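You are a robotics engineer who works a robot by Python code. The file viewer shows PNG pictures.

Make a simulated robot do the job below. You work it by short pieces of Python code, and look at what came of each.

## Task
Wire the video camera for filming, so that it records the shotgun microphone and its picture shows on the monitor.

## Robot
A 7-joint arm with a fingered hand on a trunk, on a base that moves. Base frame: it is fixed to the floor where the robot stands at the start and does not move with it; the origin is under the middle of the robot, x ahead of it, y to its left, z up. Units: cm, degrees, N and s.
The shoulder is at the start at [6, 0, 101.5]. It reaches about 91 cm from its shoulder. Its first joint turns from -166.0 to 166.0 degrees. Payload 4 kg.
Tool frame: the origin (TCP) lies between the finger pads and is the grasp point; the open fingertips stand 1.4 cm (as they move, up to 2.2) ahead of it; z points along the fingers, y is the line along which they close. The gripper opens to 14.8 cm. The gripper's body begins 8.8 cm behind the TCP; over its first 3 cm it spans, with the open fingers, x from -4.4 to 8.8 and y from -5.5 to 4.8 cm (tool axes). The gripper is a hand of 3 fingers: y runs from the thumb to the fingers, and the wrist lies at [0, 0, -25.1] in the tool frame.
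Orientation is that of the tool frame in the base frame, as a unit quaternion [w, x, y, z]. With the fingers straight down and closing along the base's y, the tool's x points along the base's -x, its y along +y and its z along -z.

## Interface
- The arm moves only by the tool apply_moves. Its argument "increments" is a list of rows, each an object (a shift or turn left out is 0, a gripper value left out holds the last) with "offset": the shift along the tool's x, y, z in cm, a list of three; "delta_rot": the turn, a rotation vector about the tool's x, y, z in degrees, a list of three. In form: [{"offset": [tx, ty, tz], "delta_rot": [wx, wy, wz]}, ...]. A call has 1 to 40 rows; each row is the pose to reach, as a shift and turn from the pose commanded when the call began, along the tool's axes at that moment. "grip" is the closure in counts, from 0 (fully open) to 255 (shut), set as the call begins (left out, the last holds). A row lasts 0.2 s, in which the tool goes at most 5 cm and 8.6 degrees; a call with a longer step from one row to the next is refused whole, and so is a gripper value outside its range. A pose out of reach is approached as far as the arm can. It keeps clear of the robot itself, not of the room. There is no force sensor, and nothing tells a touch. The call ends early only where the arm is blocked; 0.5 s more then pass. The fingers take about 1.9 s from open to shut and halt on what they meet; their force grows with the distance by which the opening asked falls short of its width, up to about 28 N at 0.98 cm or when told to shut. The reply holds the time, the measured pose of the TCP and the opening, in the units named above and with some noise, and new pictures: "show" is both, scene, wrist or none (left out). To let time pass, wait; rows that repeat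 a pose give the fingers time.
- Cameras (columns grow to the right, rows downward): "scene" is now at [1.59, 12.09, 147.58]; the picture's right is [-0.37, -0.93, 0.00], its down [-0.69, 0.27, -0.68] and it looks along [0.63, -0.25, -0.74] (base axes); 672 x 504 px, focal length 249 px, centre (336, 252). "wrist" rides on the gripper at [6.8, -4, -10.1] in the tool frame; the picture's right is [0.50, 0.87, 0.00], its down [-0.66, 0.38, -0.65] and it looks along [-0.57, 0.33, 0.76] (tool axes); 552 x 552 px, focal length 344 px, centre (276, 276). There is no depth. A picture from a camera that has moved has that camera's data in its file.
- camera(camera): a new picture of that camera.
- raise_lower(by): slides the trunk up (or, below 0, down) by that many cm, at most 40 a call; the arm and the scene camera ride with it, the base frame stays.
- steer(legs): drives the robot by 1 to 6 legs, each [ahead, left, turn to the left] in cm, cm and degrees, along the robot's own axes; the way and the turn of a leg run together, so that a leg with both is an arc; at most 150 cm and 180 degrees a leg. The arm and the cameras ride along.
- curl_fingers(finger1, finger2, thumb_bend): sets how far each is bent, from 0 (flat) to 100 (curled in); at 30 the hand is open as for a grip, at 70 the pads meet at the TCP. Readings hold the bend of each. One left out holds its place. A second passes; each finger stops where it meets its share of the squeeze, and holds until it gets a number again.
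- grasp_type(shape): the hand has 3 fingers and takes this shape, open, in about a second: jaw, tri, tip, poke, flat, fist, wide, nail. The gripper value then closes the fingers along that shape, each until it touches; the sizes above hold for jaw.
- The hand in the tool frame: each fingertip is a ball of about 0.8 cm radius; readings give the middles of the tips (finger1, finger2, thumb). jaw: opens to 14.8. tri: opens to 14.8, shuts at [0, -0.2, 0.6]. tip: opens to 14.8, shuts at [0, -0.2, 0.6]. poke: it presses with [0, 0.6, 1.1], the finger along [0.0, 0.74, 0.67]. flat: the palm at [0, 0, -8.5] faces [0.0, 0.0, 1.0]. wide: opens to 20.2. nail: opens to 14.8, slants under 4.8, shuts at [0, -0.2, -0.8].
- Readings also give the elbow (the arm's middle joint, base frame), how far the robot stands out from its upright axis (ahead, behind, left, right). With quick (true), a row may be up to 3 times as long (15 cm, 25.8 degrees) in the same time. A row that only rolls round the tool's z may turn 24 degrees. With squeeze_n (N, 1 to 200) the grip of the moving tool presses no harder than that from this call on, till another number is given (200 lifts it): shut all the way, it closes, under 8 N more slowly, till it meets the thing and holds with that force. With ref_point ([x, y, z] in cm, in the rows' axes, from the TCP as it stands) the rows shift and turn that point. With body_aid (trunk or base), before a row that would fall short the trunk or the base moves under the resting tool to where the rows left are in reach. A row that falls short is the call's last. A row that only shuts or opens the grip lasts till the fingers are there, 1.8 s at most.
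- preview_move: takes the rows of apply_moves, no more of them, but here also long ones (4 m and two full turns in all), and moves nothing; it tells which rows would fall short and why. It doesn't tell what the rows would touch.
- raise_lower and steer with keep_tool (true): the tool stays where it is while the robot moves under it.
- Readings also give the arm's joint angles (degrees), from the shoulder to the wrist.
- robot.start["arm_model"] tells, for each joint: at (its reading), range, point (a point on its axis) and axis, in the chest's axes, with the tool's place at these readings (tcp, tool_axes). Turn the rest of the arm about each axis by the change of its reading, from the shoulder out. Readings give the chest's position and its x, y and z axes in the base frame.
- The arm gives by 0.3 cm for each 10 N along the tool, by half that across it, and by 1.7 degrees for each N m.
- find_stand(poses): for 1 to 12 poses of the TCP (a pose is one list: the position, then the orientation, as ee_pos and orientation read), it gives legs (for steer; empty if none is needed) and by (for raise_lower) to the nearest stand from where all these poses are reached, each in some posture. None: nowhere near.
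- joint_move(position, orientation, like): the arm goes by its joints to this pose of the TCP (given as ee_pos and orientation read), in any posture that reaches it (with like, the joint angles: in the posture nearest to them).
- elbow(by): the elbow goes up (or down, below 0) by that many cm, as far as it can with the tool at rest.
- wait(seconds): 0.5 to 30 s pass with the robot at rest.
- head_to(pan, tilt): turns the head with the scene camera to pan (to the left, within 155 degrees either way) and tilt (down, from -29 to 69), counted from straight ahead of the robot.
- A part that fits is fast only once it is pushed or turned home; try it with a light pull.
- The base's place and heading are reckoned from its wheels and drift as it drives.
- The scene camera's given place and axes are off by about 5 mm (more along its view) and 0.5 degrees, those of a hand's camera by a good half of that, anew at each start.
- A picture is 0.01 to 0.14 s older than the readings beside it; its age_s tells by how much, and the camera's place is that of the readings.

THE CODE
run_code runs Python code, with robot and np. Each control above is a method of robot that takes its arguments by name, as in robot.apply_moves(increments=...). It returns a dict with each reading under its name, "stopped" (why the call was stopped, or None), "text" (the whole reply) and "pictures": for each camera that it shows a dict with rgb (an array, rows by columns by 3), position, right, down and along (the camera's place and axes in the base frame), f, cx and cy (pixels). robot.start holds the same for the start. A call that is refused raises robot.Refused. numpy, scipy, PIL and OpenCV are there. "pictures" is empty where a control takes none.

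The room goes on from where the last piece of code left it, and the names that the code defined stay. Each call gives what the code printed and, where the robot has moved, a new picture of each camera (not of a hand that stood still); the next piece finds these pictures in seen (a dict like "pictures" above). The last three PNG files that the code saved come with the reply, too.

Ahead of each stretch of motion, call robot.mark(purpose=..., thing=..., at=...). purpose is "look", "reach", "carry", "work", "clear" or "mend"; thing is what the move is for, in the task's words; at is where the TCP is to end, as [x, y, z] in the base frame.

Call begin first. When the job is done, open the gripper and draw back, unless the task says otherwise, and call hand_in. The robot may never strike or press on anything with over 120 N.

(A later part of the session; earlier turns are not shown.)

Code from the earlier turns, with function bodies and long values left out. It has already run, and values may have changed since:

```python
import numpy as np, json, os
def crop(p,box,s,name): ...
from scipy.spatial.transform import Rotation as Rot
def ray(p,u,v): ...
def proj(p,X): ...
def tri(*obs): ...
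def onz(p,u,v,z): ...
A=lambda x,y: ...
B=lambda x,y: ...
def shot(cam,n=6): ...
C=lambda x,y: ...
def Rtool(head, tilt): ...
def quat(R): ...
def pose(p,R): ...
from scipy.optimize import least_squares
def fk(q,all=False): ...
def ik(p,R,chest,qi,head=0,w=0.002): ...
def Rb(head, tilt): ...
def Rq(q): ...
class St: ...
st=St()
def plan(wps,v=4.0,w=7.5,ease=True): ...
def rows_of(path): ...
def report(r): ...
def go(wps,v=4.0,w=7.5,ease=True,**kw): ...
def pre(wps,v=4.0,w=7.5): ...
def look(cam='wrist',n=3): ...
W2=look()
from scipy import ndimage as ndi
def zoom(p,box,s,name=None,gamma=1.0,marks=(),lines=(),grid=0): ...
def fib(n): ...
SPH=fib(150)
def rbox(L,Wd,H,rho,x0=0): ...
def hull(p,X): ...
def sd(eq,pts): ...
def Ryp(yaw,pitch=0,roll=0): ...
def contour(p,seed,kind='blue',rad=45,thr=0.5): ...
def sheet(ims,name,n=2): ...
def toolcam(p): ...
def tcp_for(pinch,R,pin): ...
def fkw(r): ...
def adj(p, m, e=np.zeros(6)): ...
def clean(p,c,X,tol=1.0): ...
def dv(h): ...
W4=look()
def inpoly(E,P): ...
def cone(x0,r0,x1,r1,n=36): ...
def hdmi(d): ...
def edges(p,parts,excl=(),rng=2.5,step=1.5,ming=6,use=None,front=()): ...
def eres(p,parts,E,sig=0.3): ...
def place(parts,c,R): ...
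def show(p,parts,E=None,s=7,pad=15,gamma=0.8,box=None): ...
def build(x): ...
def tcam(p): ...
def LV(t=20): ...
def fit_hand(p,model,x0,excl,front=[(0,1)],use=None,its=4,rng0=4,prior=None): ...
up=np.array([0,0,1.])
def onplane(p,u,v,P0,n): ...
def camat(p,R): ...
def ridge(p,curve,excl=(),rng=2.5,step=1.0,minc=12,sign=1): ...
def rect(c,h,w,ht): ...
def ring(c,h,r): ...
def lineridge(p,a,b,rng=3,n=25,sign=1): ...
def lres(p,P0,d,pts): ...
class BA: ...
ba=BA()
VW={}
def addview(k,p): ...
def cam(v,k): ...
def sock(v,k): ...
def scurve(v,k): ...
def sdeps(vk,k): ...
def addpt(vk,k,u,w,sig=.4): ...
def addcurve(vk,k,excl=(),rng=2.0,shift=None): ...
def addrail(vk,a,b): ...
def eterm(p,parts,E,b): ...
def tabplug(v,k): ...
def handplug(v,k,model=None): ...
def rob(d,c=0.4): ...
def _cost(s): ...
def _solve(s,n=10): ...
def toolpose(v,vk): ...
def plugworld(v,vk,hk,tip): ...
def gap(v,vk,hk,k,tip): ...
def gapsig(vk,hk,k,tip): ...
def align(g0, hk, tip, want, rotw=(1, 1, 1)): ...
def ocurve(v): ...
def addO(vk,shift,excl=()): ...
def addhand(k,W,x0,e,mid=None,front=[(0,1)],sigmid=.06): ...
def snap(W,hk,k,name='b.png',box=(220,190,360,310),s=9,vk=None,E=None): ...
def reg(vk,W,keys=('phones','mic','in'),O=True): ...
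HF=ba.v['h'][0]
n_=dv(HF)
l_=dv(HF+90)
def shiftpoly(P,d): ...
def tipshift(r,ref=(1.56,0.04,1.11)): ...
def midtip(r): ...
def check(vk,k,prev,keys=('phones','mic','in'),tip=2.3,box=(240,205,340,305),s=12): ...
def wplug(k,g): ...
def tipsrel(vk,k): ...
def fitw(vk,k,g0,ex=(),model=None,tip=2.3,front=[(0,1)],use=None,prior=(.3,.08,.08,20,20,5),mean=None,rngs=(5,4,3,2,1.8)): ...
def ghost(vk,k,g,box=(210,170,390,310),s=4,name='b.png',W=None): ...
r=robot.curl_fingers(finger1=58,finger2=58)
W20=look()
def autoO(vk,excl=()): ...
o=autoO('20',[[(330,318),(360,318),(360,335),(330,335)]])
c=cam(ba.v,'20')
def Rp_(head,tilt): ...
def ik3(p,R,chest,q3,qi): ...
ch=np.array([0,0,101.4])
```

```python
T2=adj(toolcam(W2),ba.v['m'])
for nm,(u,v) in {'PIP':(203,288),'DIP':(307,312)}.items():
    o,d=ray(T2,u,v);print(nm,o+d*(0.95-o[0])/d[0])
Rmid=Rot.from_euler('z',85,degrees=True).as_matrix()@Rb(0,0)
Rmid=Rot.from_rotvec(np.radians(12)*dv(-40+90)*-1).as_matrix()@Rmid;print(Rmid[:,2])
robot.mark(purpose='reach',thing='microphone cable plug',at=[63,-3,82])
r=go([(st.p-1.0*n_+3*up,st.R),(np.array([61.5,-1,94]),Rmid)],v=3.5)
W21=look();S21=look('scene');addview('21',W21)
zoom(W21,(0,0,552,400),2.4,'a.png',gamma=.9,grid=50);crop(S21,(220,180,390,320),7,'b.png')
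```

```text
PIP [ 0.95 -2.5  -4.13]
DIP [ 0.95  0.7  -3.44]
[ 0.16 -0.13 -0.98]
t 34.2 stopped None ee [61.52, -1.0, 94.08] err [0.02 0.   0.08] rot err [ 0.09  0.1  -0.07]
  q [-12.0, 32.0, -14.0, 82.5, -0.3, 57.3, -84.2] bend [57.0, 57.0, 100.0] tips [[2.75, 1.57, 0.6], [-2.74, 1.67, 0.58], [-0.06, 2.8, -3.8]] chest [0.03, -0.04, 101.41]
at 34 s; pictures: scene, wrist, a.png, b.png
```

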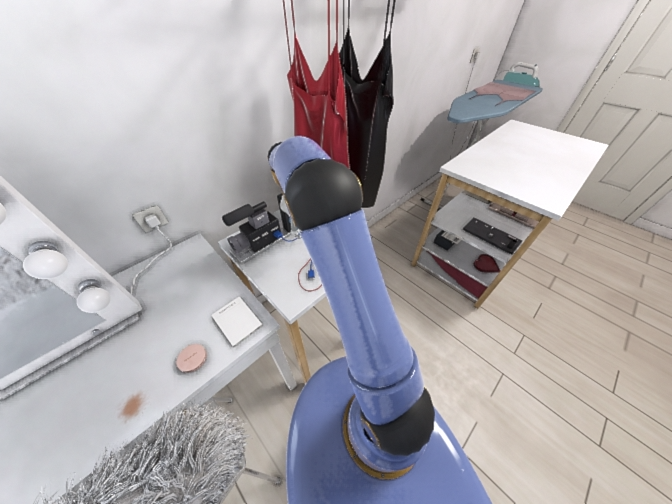

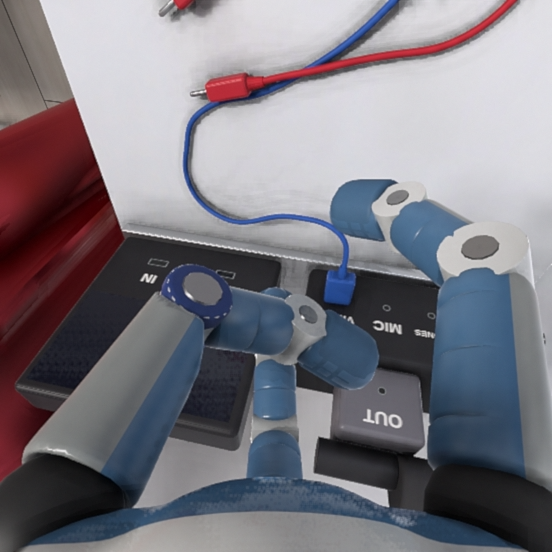

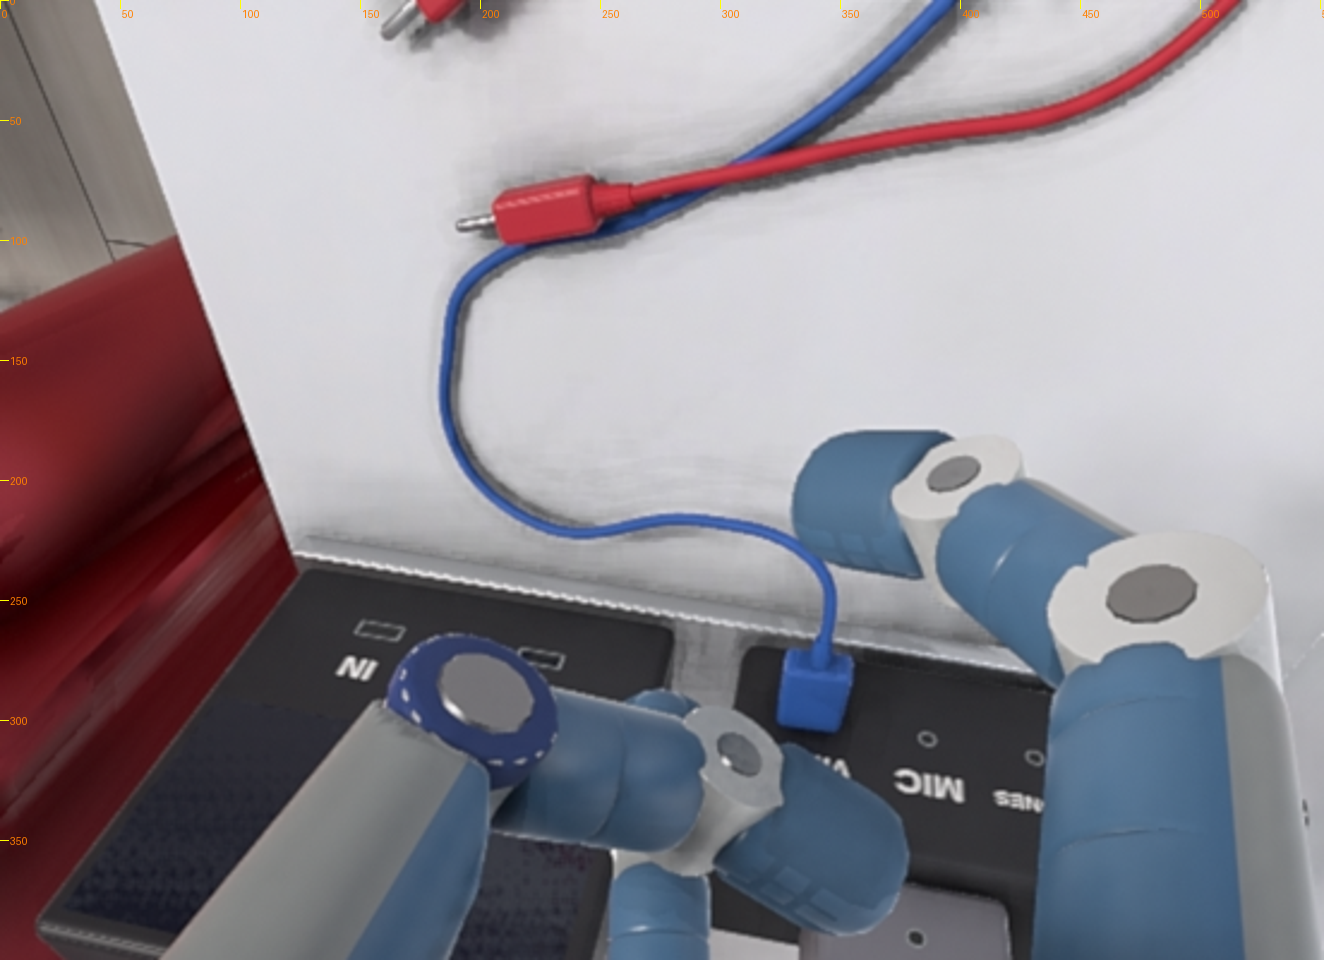

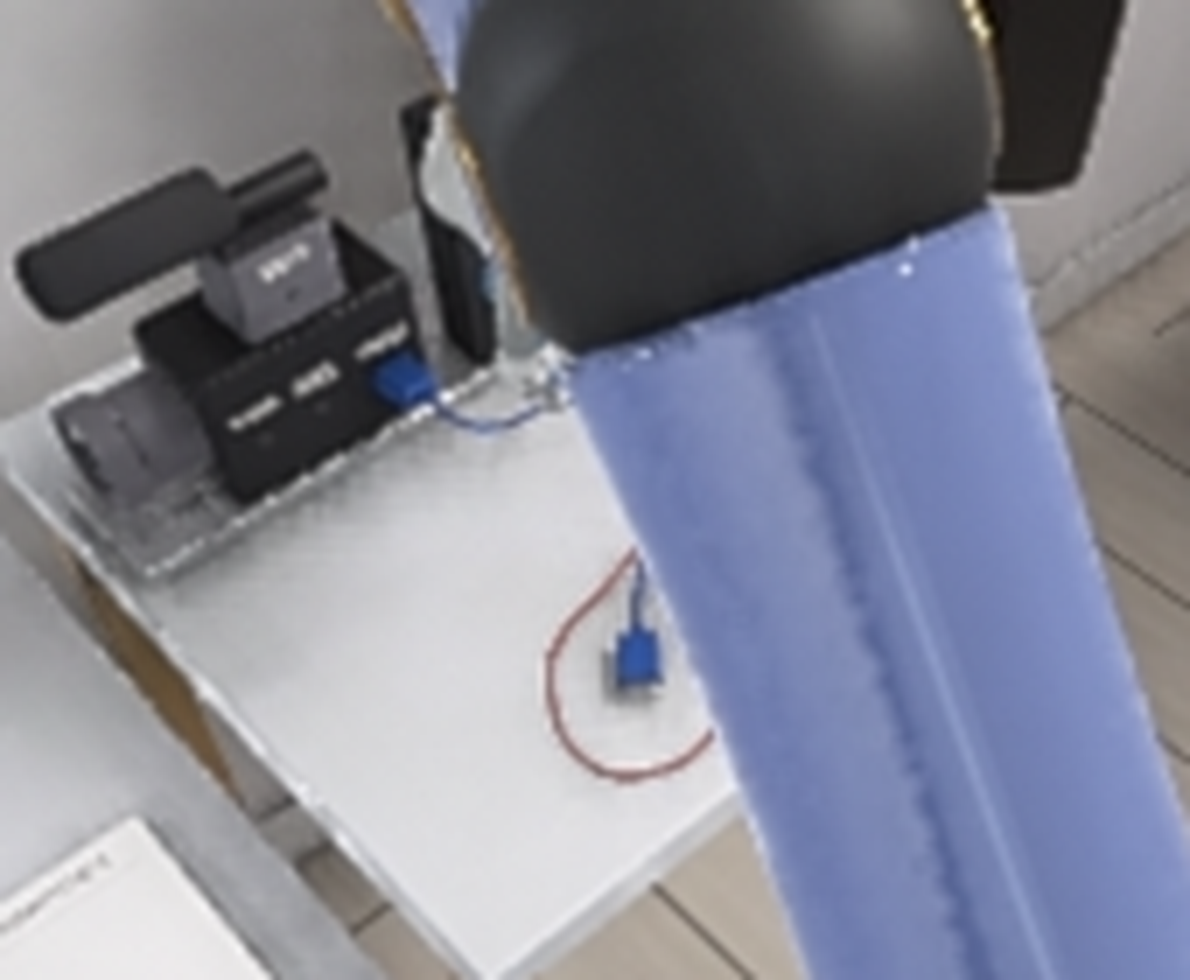

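```python
VW['21']=W21
for k,sh in(('mic',(386.3,307.8)),('in',(158.3,262.7))): addcurve('21',k,shift=sh,rng=1.5)
addpt('21','out',381.6,390.8,.5)
ba.solve(5);ba.rep(['m','e21','h','video','in','out']);print({n:round(float(f(ba.v)@f(ba.v)),1) for n,d,f in ba.terms if '21' in n})
V=cam(ba.v,'21')
bl=np.array([(395,0),(360,30),(330,55),(300,75),(270,89),(250,96),(230,101),(210,106),(197,114),(190,126),(186,160),(191,190),(210,210),(240,222)])
rd=np.array([(515,0),(480,28),(440,47),(390,54),(330,64),(300,73),(265,80)])
ZT=80.12
print('blue',np.array([onz(V,*q,ZT+.25) for q in bl])[:,:2].T)
print('red',np.array([onz(V,*q,ZT+.5) for q in rd])[:,:2].T)
for nm,q in {'pin tip':(190,94),'front':(207,92),'rear':(249,85),'relief end':(264,82),'r1 tip':(160,14)}.items(): print(nm,onz(V,*q,ZT+.6))
zoom(W21,(175,55,305,135),10,'a.png',gamma=.8,grid=10)
```

```text
m [ 0.16  0.15 -0.39 -0.2  -0.25 -0.36] +- [0.06 0.07 0.08 0.11 0.13 0.15]
e21 [-0.01  0.13 -0.05 -0.06 -0.02  0.1 ] +- [0.07 0.06 0.06 0.11 0.1  0.07]
h [21.99] +- [0.23]
video [71.63  7.25 85.03] +- [0.06 0.04 0.11]
in [-15.63  -0.6   -0.01] +- [0.07 0.05 0.06]
out [3.67 6.92 0.6 ] +- [0.02 0.03 0.06]
{'cv21mic': 5.2, 'cv21in': 11.6, 'pt21out': 0.7}
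blue [[54.57 56.43 58.2  59.94 61.55 62.56 63.51 64.49 65.47 66.57 69.38 71.87 72.95 72.7 ]
 [-0.17 -1.02 -1.87 -2.96 -4.3  -5.32 -6.43 -7.58 -8.28 -8.53 -8.18 -7.16 -5.13 -2.36]]
red [[52.09 53.62 55.13 56.58 58.53 59.77 61.13]
 [ 4.88  4.33  3.18  1.06 -1.65 -3.01 -4.78]]
pin tip [64.24 -8.97 80.72]
front [63.56 -7.94 80.72]
rear [61.83 -5.58 80.72]
relief end [61.22 -4.78 80.72]
r1 tip [ 60.79 -11.65  80.72]
at 34 s; pictures: a.png
```

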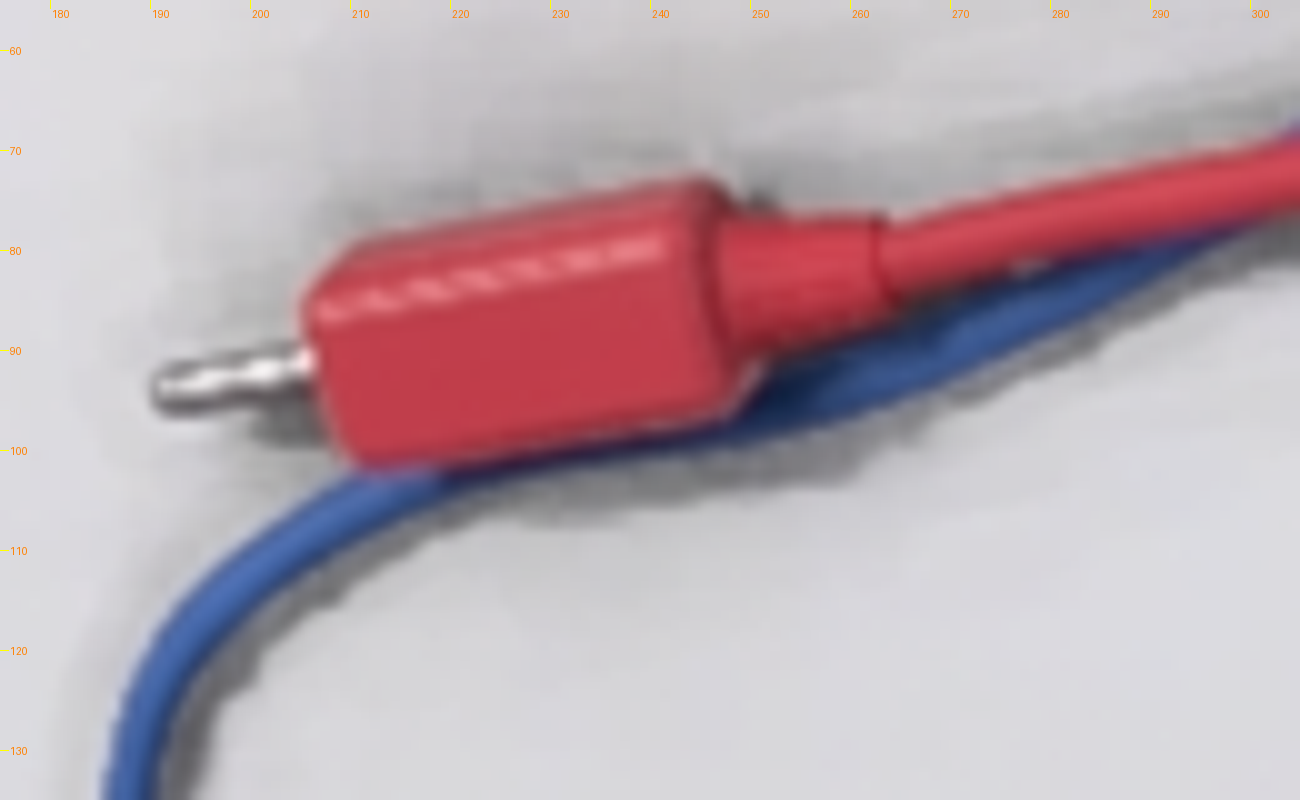

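```python
TL=25
hr=-54;c2=np.array([62.7,-6.76,0]);Rg=Rp_(hr,TL)
MID=np.array([0,1.28,0.47])   # middle between the tips at bend 61
def tip_pose(c,h,fwd,left,z,R,mid=MID): return c*[1,1,0]+fwd*dv(h)+left*dv(h+90)+z*up-R@mid
p=tip_pose(c2,hr,4.1,0.6-2.15,84.0,Rg);print(p)
pre([(p,Rg)])
r=go([(p,Rg)],v=3.5)
r=robot.curl_fingers(finger1=61,finger2=61);report(r)
W22=look();addview('22',W22)
zoom(W22,(0,0,552,400),2.4,'a.png',gamma=.9,grid=50)
```

```text
[ 64.42 -11.77  84.97]
every row is in reach
fingertips at the last pose, as now bent (base frame): [[61.6, -12.4, 83.7], [66.1, -9.2, 83.7], [62.1, -8.5, 87.2]]
t 36.1 stopped None ee [64.67, -12.01, 84.81] err [ 0.25 -0.24 -0.16] rot err [ 0.15 -0.1  -0.06]
  q [-4.4, 41.4, -11.9, 87.3, -18.4, 37.1, -116.1] bend [57.0, 57.0, 100.0] tips [[2.75, 1.57, 0.6], [-2.74, 1.67, 0.58], [-0.06, 2.8, -3.8]] chest [0.03, -0.03, 101.41]
t 37.0 stopped None ee [64.69, -12.0, 84.8] err [ 0.27 -0.23 -0.17] rot err [ 0.15 -0.1  -0.06]
  q [-4.5, 41.4, -12.0, 87.3, -18.4, 37.1, -116.0] bend [61.0, 61.0, 100.0] tips [[2.3, 1.21, 0.64], [-2.11, 1.23, 0.62], [-0.06, 2.8, -3.8]] chest [0.03, -0.03, 101.41]
at 37 s; pictures: scene, wrist, a.png
```

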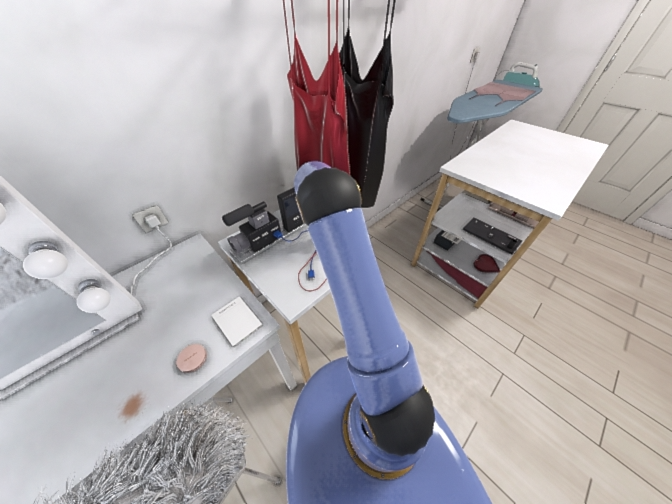

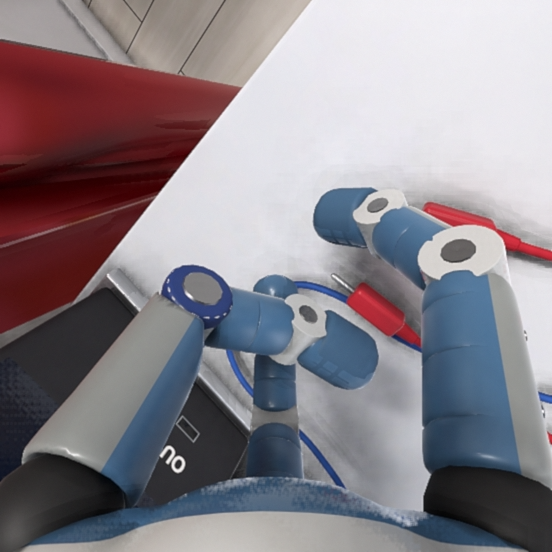

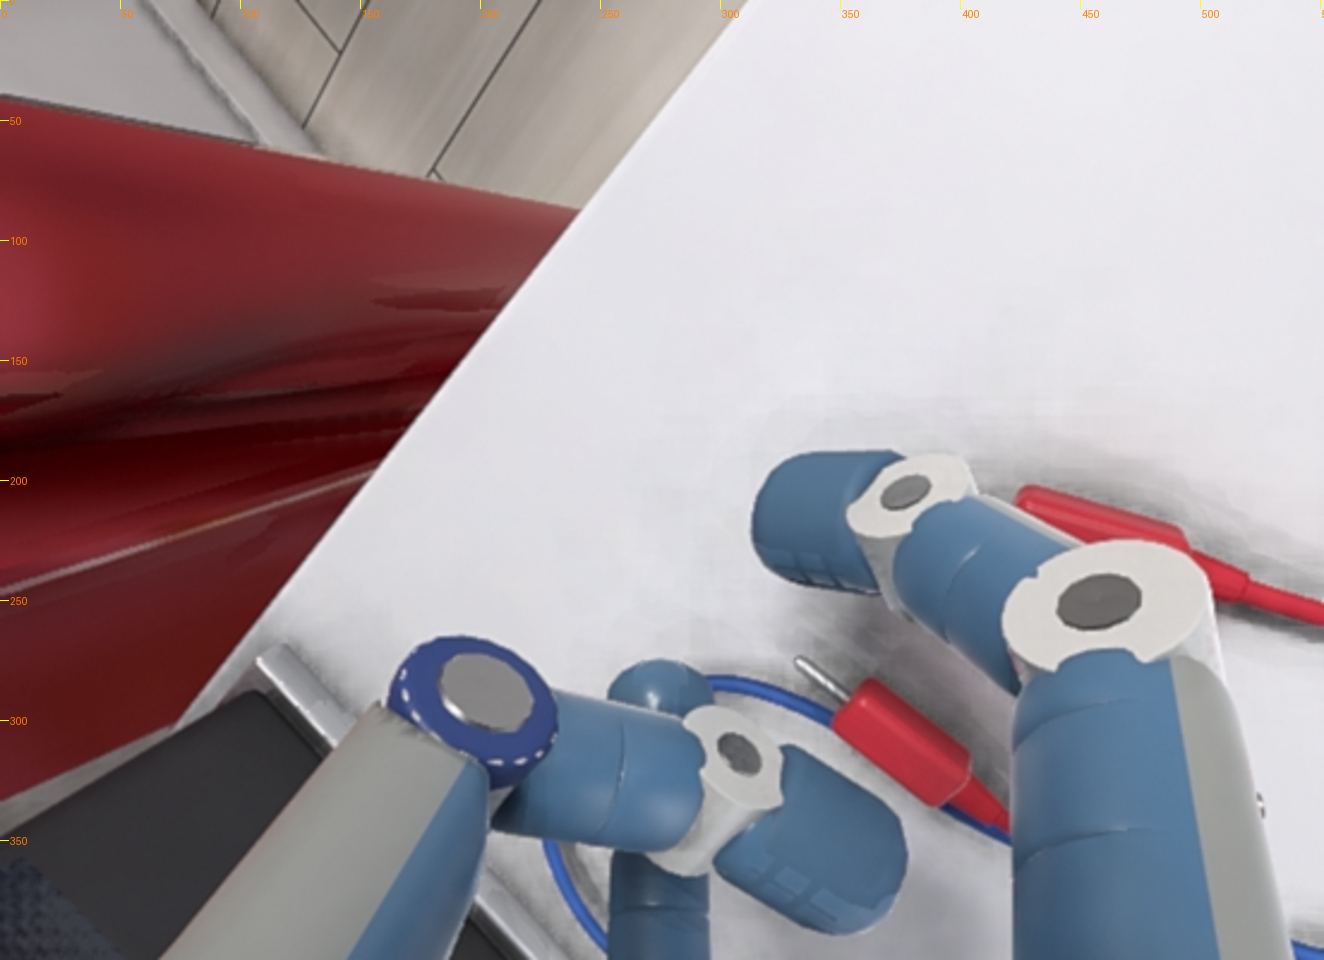

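```python
def capsule(x0,x1,r): return np.r_[cone(x0,r,x0,r)[:36],SPH*r+[x1-r,0,0]]
def jack(d):
    L,Wd,H,rho,Ln,rn,Lr,r1,r2=d
    return [rbox(L,Wd,H,rho),capsule(L/2,L/2+Ln,rn),cone(-L/2,r1,-L/2-Lr,r2)]
ba.par('J',[2.8,1.25,1.25,.25,1.4,.175,1.0,.45,.3],[.2,.15,.15,.1,.15,.02,.2,.1,.1]);ba.par('r2',[62.7,-6.76,-54,0,0],[3,3,10,1.5,3])
def tabjack(v,k): return place(jack(v['J']),np.array([v[k][0],v[k][1],v['zt'][0]+v['J'][2]/2]),Ryp(*v[k][2:]))
addcurve('22','mout',shift=(187.7,429.3),rng=2)
ba.solve(3)
ex22=[[(420,300),(440,300),(440,360),(420,360)]]
for it,rng in enumerate((6,4,2.5,1.8)):
    ba.terms=[t for t in ba.terms if not t[0].startswith('jr2')];EE={}
    for vk,e in(('21',[]),('22',ex22)):
        E=edges(cam(ba.v,vk),tabjack(ba.v,'r2'),e,rng=rng);EE[vk]=E
        ba.terms.append((f'jr2{vk}',['m','e'+vk,'J','eb','r2','zt'],lambda v,E=E,vk=vk:eterm(cam(v,vk),tabjack(v,'r2'),E,v['eb'][0])))
    ba.terms.append(('jr2sq',['J'],lambda v:np.array([(v['J'][1]-v['J'][2])/0.02])))
    ba.solve(3)
ba.rep(['m','zt','J','r2','e21','e22']);sheet([show(cam(ba.v,vk),tabjack(ba.v,'r2'),EE[vk],s=7) for vk in('21','22')],'a.png',1)
p_,R_=toolpose(ba.v,'22');print('true-cmd',p_-st.p,'tips',[p_+R_@t for t in np.array(st.r['fingertips'])])
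p_,R_=toolpose(ba.v,'4');print('W4 tips',[p_+R_@t for t in np.array(W4['r']['fingertips'])])
```

```text
m [ 0.16  0.12 -0.36 -0.2  -0.31 -0.32] +- [0.06 0.07 0.07 0.11 0.12 0.13]
zt [80.25] +- [0.09]
J [2.81 1.24 1.22 0.34 1.41 0.07 0.92 0.59 0.28] +- [0.04 0.02 0.03 0.03 0.02 0.01 0.04 0.02 0.02]
r2 [ 62.57  -6.73 -51.59  -4.11  -2.82] +- [0.05 0.05 0.3  0.59 2.04]
e21 [ 0.02  0.12 -0.05 -0.03 -0.02  0.12] +- [0.06 0.06 0.05 0.1  0.1  0.07]
e22 [-0.07  0.03 -0.05 -0.04 -0.06 -0.03] +- [0.07 0.06 0.05 0.11 0.11 0.11]
true-cmd [ 0.24 -0.05 -0.17] tips [array([ 62.32, -12.49,  83.69]), array([65.87, -9.88, 83.72]), array([62.27, -8.44, 87.06])]
W4 tips [array([50.48,  8.86, 81.22]), array([49.65, 14.39, 81.17]), array([50.44, 11.75, 85.83])]
at 37 s; pictures: a.png
```

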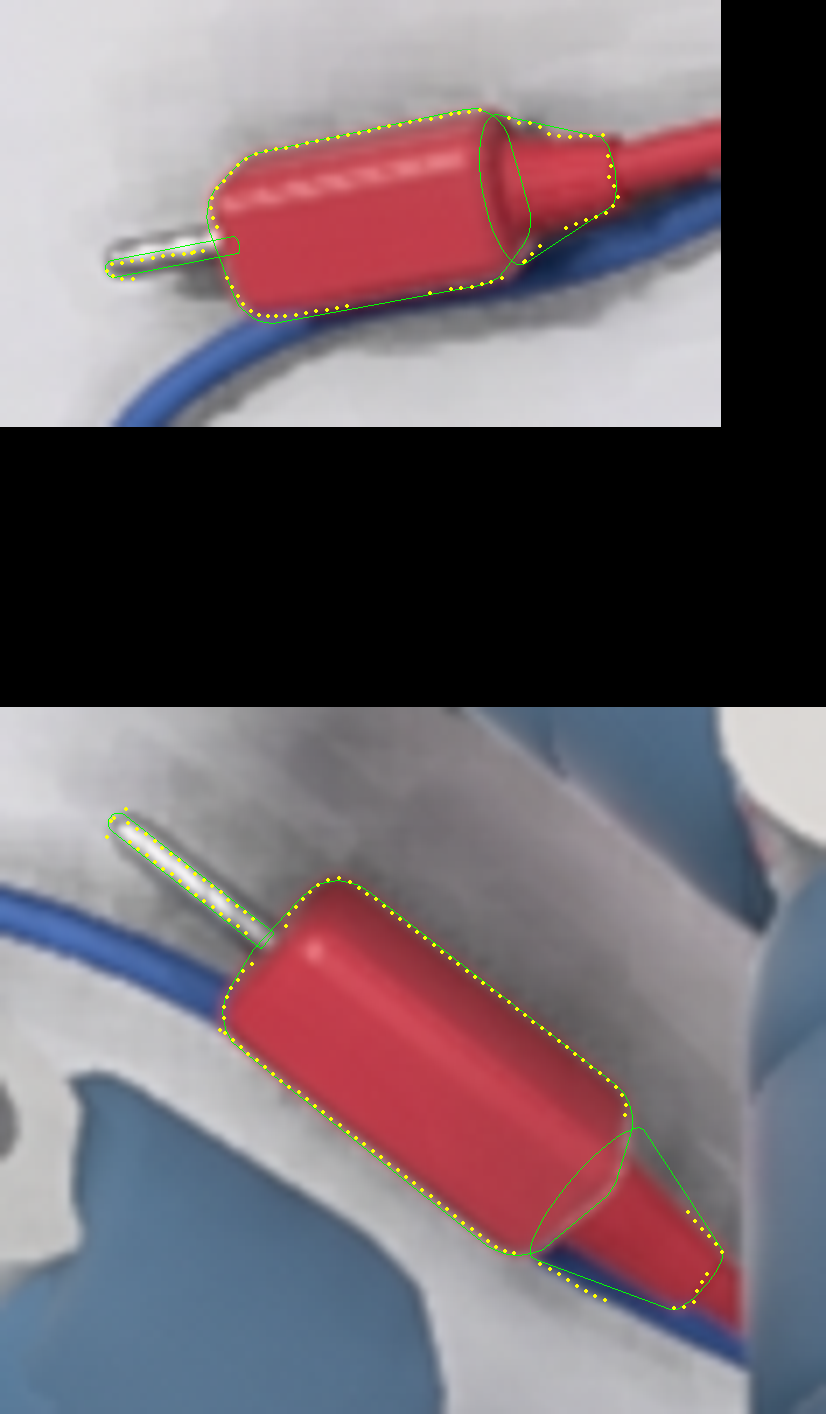

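```python
ba.terms=[t for t in ba.terms if not t[0].startswith('jr2')]
JD=np.array([2.8,1.2,1.2,.28,1.4,.175,.88,.38,.29]);ba.v['J']=JD.copy();ba.pr['J']=(JD.copy(),np.array([.01,.02,.02,.05,.02,.002,.03,.01,.01]));JK=jack(JD)
off=toolpose(ba.v,'22')[0]-st.p
hr=-51.6;c2=np.array([62.57,-6.73,0]);Rg=Rp_(hr,TL);MID=midtip(st.r);hw=2.2
P=lambda f,l,z:(tip_pose(c2,hr,f,l-hw,z,Rg,MID)-off,Rg)
r=go([P(4.2,0.65,81.9),P(4.0,0.75,81.27),P(2.3,2.85,81.25),P(1.0,2.7,81.25),P(-0.9,2.2,81.25)],v=1.2)
W23=look();addview('23',W23)
zoom(W23,(100,100,460,340),3.6,'a.png',gamma=.9,grid=20,lines=[hull(cam(ba.v,'23'),X)[0] for X in tabjack(ba.v,'r2')])
```

```text
t 39.1 stopped None ee [62.44, -6.48, 82.6] err [0.08 0.1  0.09] rot err [ 0.26 -0.18 -0.2 ]
  q [-13.0, 40.4, -15.3, 94.8, -19.1, 32.2, -110.6] bend [61.0, 61.0, 100.0] tips [[2.08, 1.19, 0.57], [-2.11, 1.23, 0.62], [-0.06, 2.8, -3.8]] chest [-0.02, -0.04, 101.54]
at 39 s; pictures: scene, wrist, a.png
```

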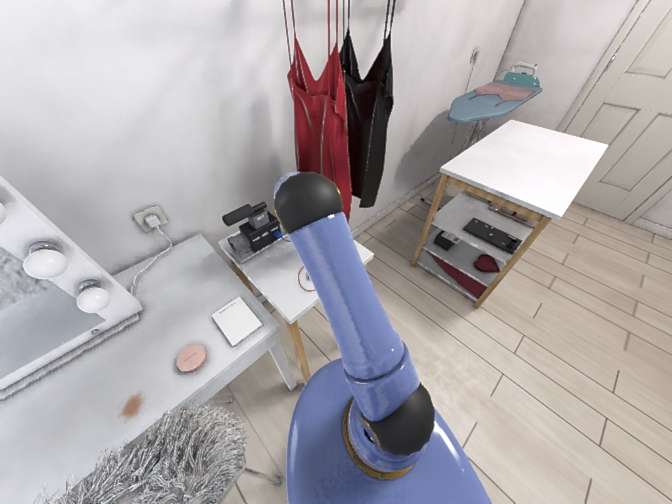

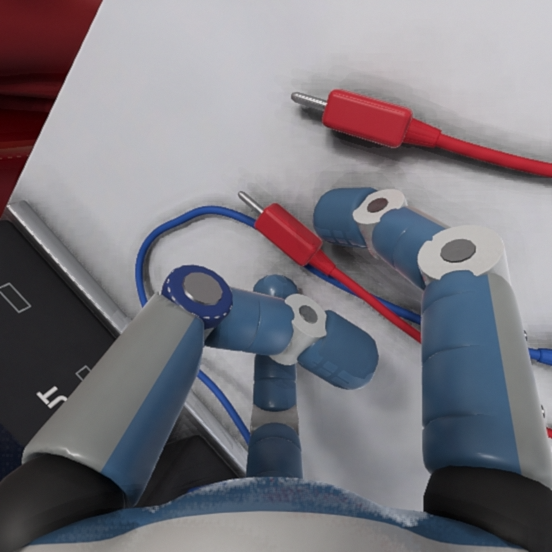

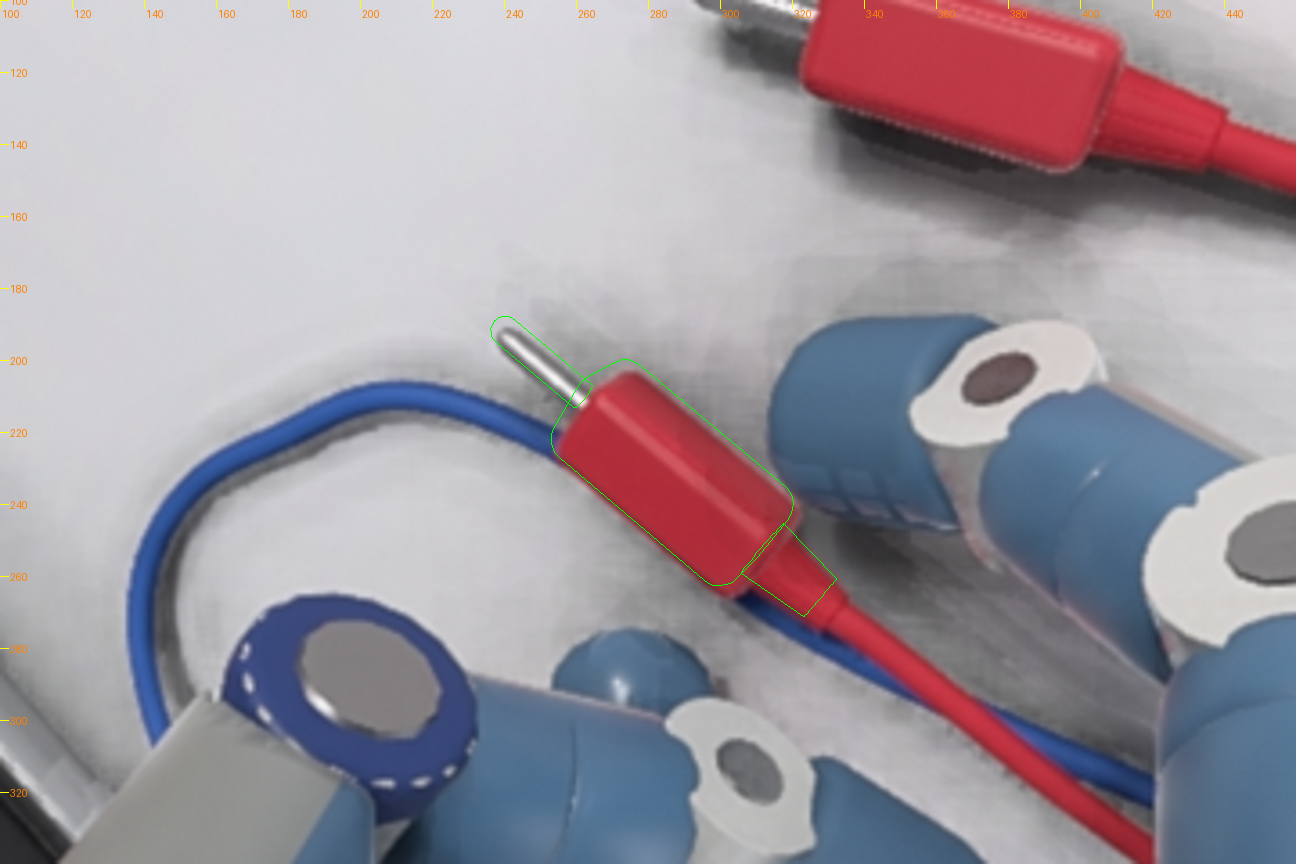

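```python
ba.par('r1',[58.3,-10.1,-33,0,0],[3,3,10,1,1])
addcurve('23','in',shift=(12.5,297.5),rng=2)
def addtab(vk,k,e=(),use=(0,2),rngs=(5,3,1.8)):
    for rng in rngs:
        ba.terms=[t for t in ba.terms if t[0]!=f'j{k}{vk}']
        E=edges(cam(ba.v,vk),tabjack(ba.v,k),e,rng=rng,use=use)
        ba.terms.append((f'j{k}{vk}',['m','e'+vk,'J','eb',k,'zt'],lambda v,E=E:eterm(cam(v,vk),tabjack(v,k),E,v['eb'][0])))
        ba.solve(2)
    return E
V=cam(ba.v,'23');a=onz(V,325,108,80.85);b=onz(V,408,127,80.85);ba.v['r1'][:3]=np.r_[((a+b)/2)[:2],np.degrees(np.arctan2(*(a-b)[1::-1]))];print(ba.v['r1'])
addtab('21','r2',use=(0,),rngs=(2,));addtab('22','r2',ex22,use=(0,),rngs=(2,));E2=addtab('23','r2',use=(0,));E1=addtab('23','r1',rngs=(8,5,3,1.8))
ba.rep(['m','zt','J','r2','r1','e23','eb']);sheet([show(cam(ba.v,'23'),tabjack(ba.v,k),E,s=7) for k,E in(('r2',E2),('r1',E1))],'a.png',1)
p_,R_=toolpose(ba.v,'23');print('true-cmd',p_-st.p,'tips',[p_+R_@t for t in np.array(st.r['fingertips'])])
V=cam(ba.v,'23');print('blue cable width',np.linalg.norm(onz(V,200,206,80.5)-onz(V,200.5,213.7,80.5)))
```

```text
[ 58.51 -10.02 -29.59   0.     0.  ]
m [ 0.12  0.1  -0.36 -0.21 -0.2  -0.26] +- [0.05 0.06 0.07 0.11 0.11 0.13]
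zt [80.22] +- [0.08]
J [2.81 1.2  1.2  0.28 1.4  0.17 0.94 0.38 0.28] +- [0.01 0.01 0.01 0.01 0.02 0.   0.01 0.01 0.01]
r2 [ 62.55  -6.65 -53.49  -0.09  -1.17] +- [0.05 0.05 0.34 0.65 1.1 ]
r1 [ 58.51 -10.03 -32.62   0.12   1.21] +- [0.05 0.05 0.2  0.85 0.74]
e23 [-0.01 -0.07  0.05  0.05 -0.05  0.07] +- [0.05 0.05 0.04 0.11 0.09 0.09]
eb [-0.13] +- [0.07]
true-cmd [0.17 0.13 0.1 ] tips [array([60.38, -7.07, 81.58]), array([63.67, -4.47, 81.54]), array([60.01, -3.16, 84.87])]
blue cable width 0.3725825564704333
at 39 s; pictures: a.png
```

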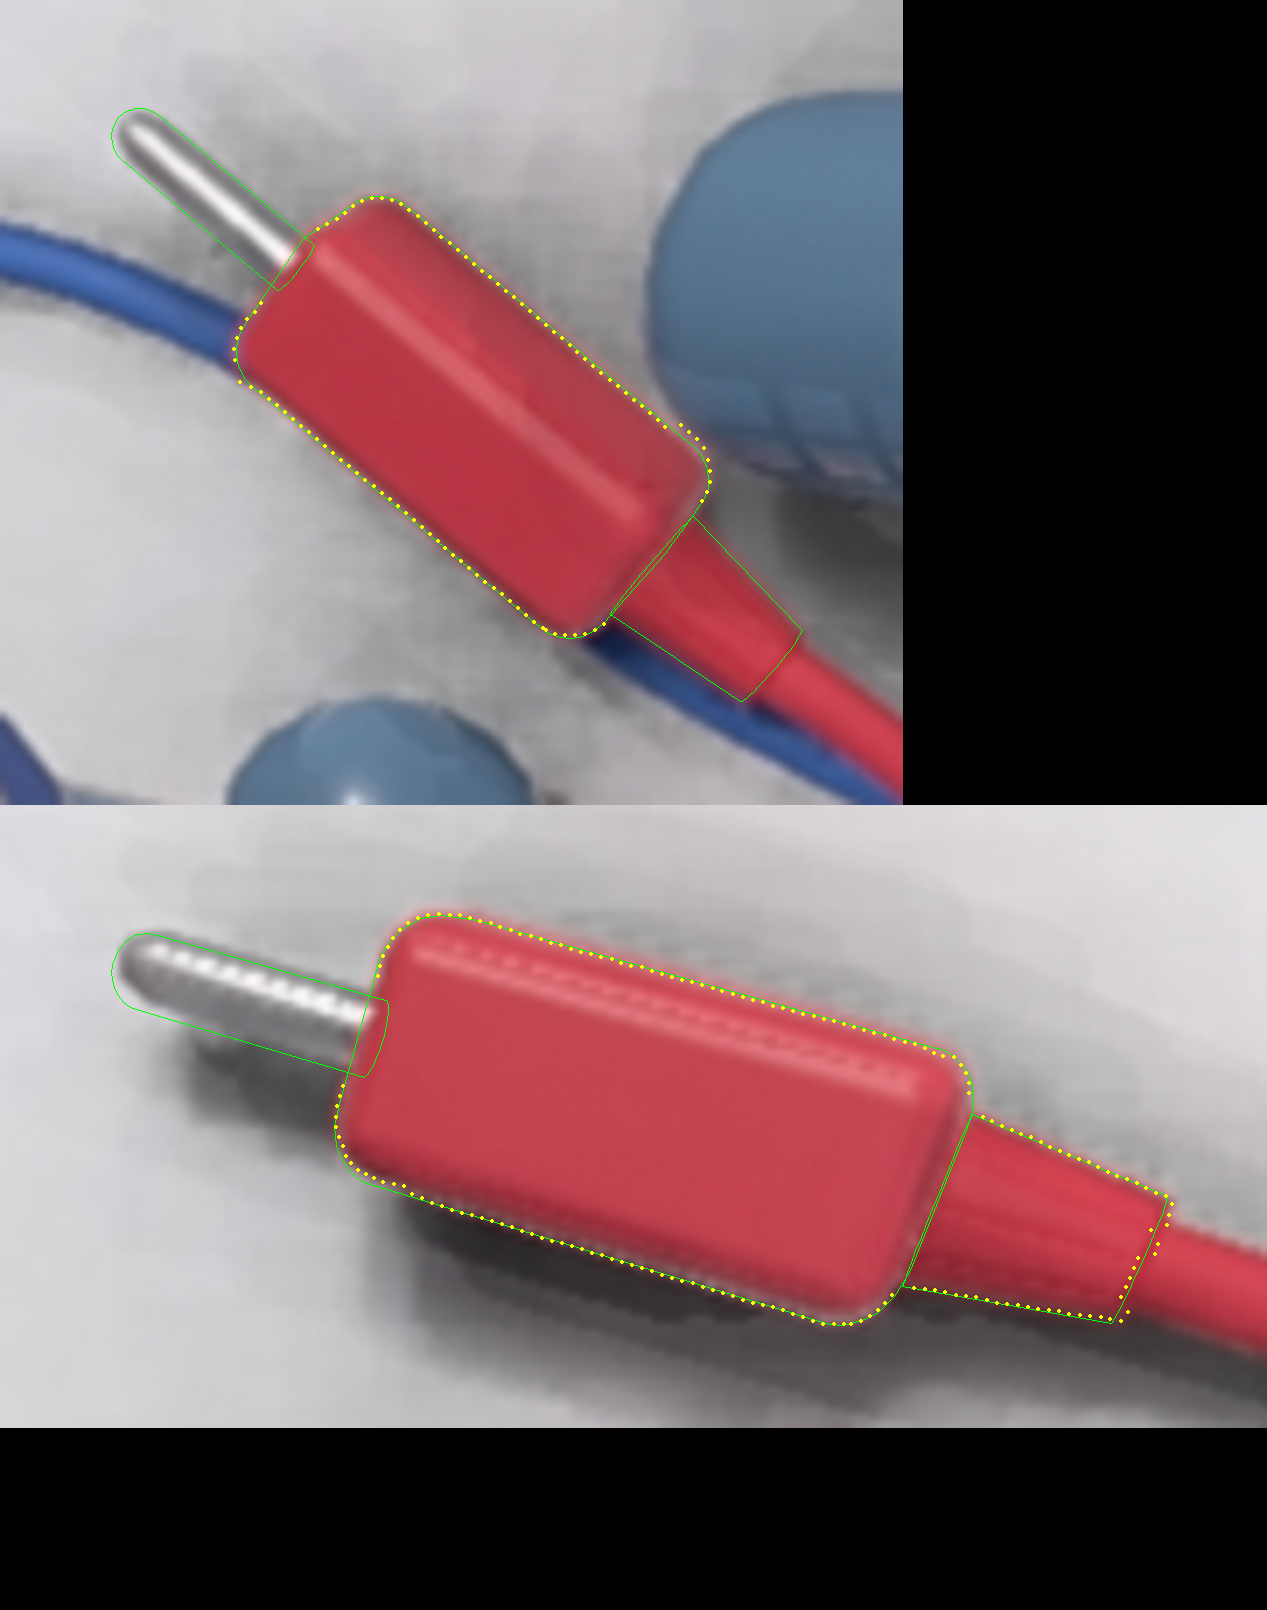

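```python
off=toolpose(ba.v,'23')[0]-st.p
hr=-53.5;c2=np.array([62.55,-6.65,0]);Rg=Rp_(hr,TL);MID=midtip(st.r)
r=go([(tip_pose(c2,hr,-0.95,0,81.07,Rg,MID)-off,Rg)],v=0.5,ease=False)
r=robot.curl_fingers(finger1=72,finger2=72);report(r)
W24=look();addview('24',W24)
zoom(W24,(170,130,400,320),5,'a.png',gamma=.9,grid=20,lines=[hull(cam(ba.v,'24'),X)[0] for X in tabjack(ba.v,'r2')])
```

```text
t 40.0 stopped None ee [62.49, -6.72, 82.0] err [ 0.18 -0.02 -0.02] rot err [ 0.06  0.07 -0.23]
  q [-13.3, 41.2, -15.8, 94.3, -18.8, 32.6, -109.0] bend [61.0, 61.0, 100.0] tips [[2.22, 1.18, 0.57], [-2.11, 1.23, 0.62], [-0.06, 2.8, -3.8]] chest [-0.01, -0.04, 101.54]
t 41.2 stopped None ee [62.5, -6.72, 81.99] err [ 0.19 -0.02 -0.03] rot err [ 0.21 -0.   -0.2 ]
  q [-13.3, 41.2, -15.8, 94.3, -18.8, 32.6, -109.0] bend [64.0, 71.0, 100.0] tips [[1.58, 0.5, 0.88], [-0.59, 0.02, 0.57], [0.01, 2.78, -3.84]] chest [-0.01, -0.04, 101.54]
at 42 s; pictures: scene, wrist, a.png
```

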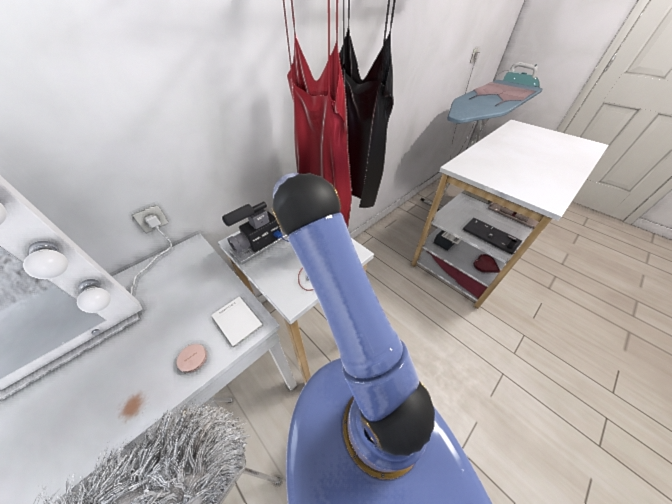

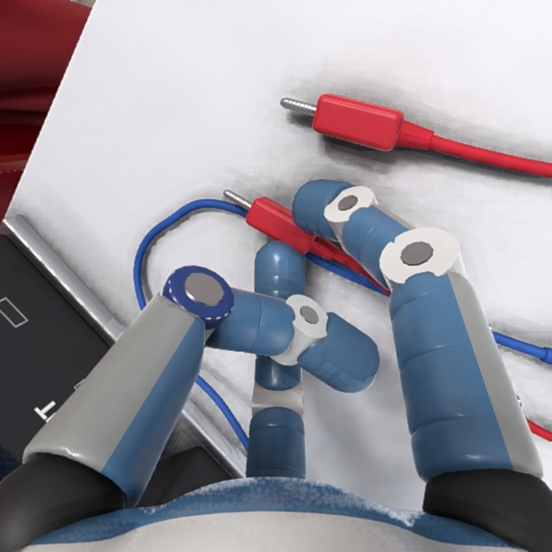

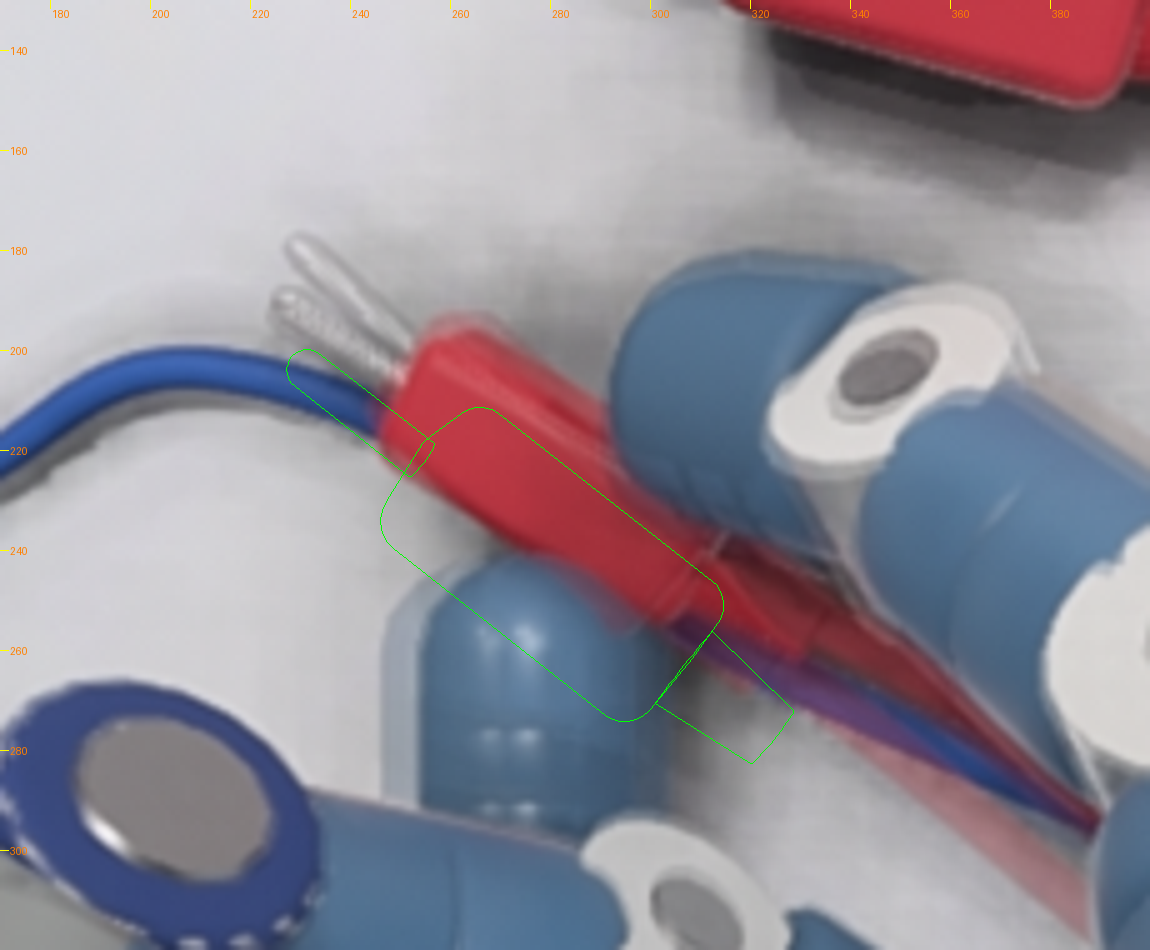

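```python
W24=look();VW['24']=W24
zoom(W24,(170,130,400,320),5,'a.png',gamma=.9,grid=20)
def fitj(W,x0,ex,use=(0,2),prior=(1,1,1,20,20,20),rngs=(6,4,3,2,1.8),LVm=None,name='b.png',model=None,front=()):
    V=adj(toolcam(W),ba.v['m']);M=jack(ba.v['J']) if model is None else model;x=np.array(x0,float);x0=x.copy();L=LVP if LVm is None else LVm
    mk=lambda x:place(M,x[:3],L@Ryp(*x[3:]))
    for rng in rngs:
        E=edges(V,mk(x),ex,rng=rng,ming=4,use=use,front=front)
        s=least_squares(lambda x:np.r_[eterm(V,mk(x),E,ba.v['eb'][0]),(x-x0)/prior],x,max_nfev=20);x=s.x
    print('in hand',x,'+-',np.sqrt(np.diag(np.linalg.inv(s.jac.T@s.jac))));show(V,mk(x),E,s=8,gamma=.8).save(name);return x,E
LVP=Rp_(0,TL).T
```

```text
at 42 s; pictures: a.png
```

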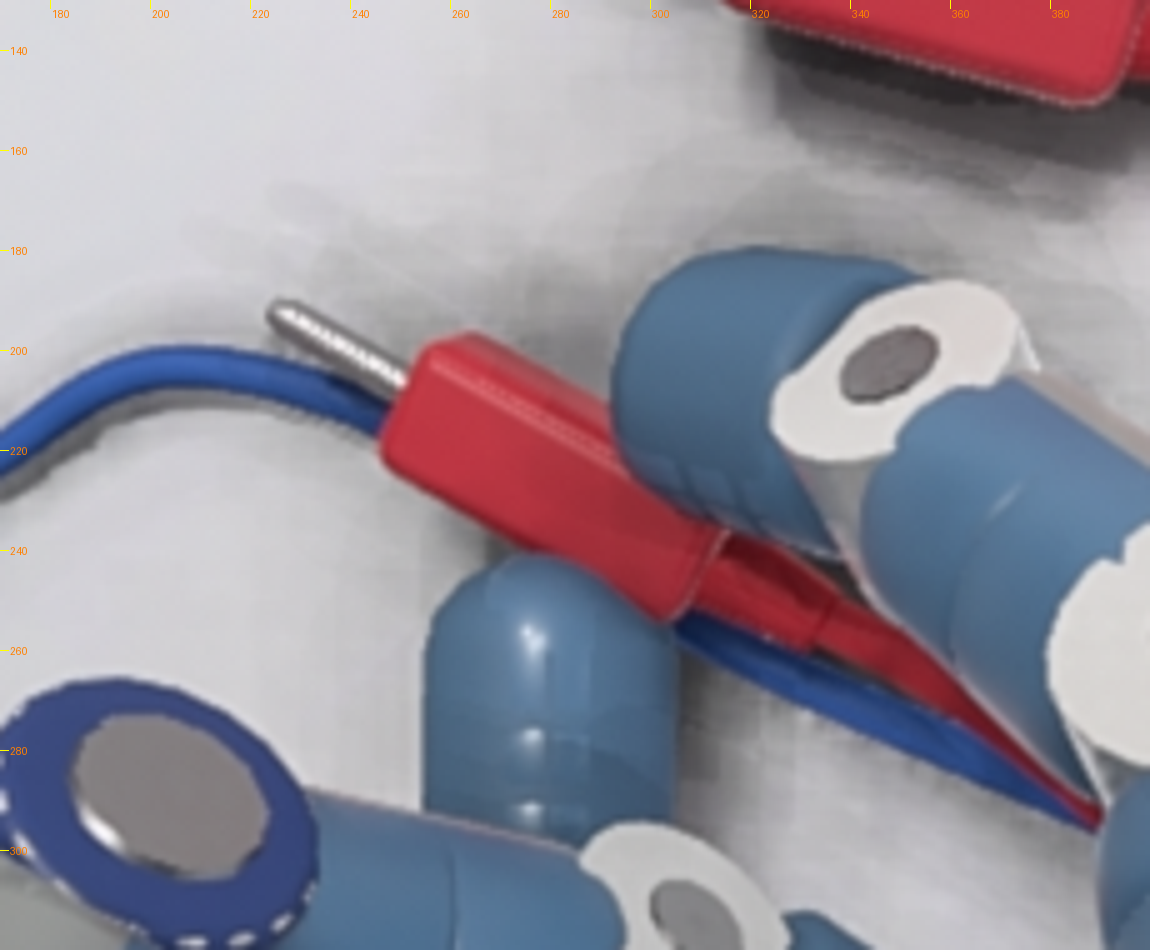

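```python
robot.mark(purpose='carry',thing='microphone cable plug',at=[float(a) for a in sock(ba.v,'mic')-3.5*n_+1.5*up])
r=go([(st.p+2.5*up,st.R)],v=0.8)
_=shot('wrist',1);W25=look()
zoom(W25,(170,130,400,320),5,'a.png',gamma=.9,grid=20)
```

```text
t 42.8 stopped None ee [62.41, -6.72, 84.55] err [ 0.1  -0.02  0.03] rot err [ 0.21 -0.   -0.2 ]
  q [-12.9, 38.5, -15.2, 93.9, -18.8, 35.5, -110.2] bend [62.0, 71.0, 100.0] tips [[1.96, 0.49, 1.0], [-0.21, 0.52, 0.52], [0.01, 2.78, -3.84]] chest [-0.01, -0.04, 101.54]
at 43 s; pictures: scene, wrist, a.png
```

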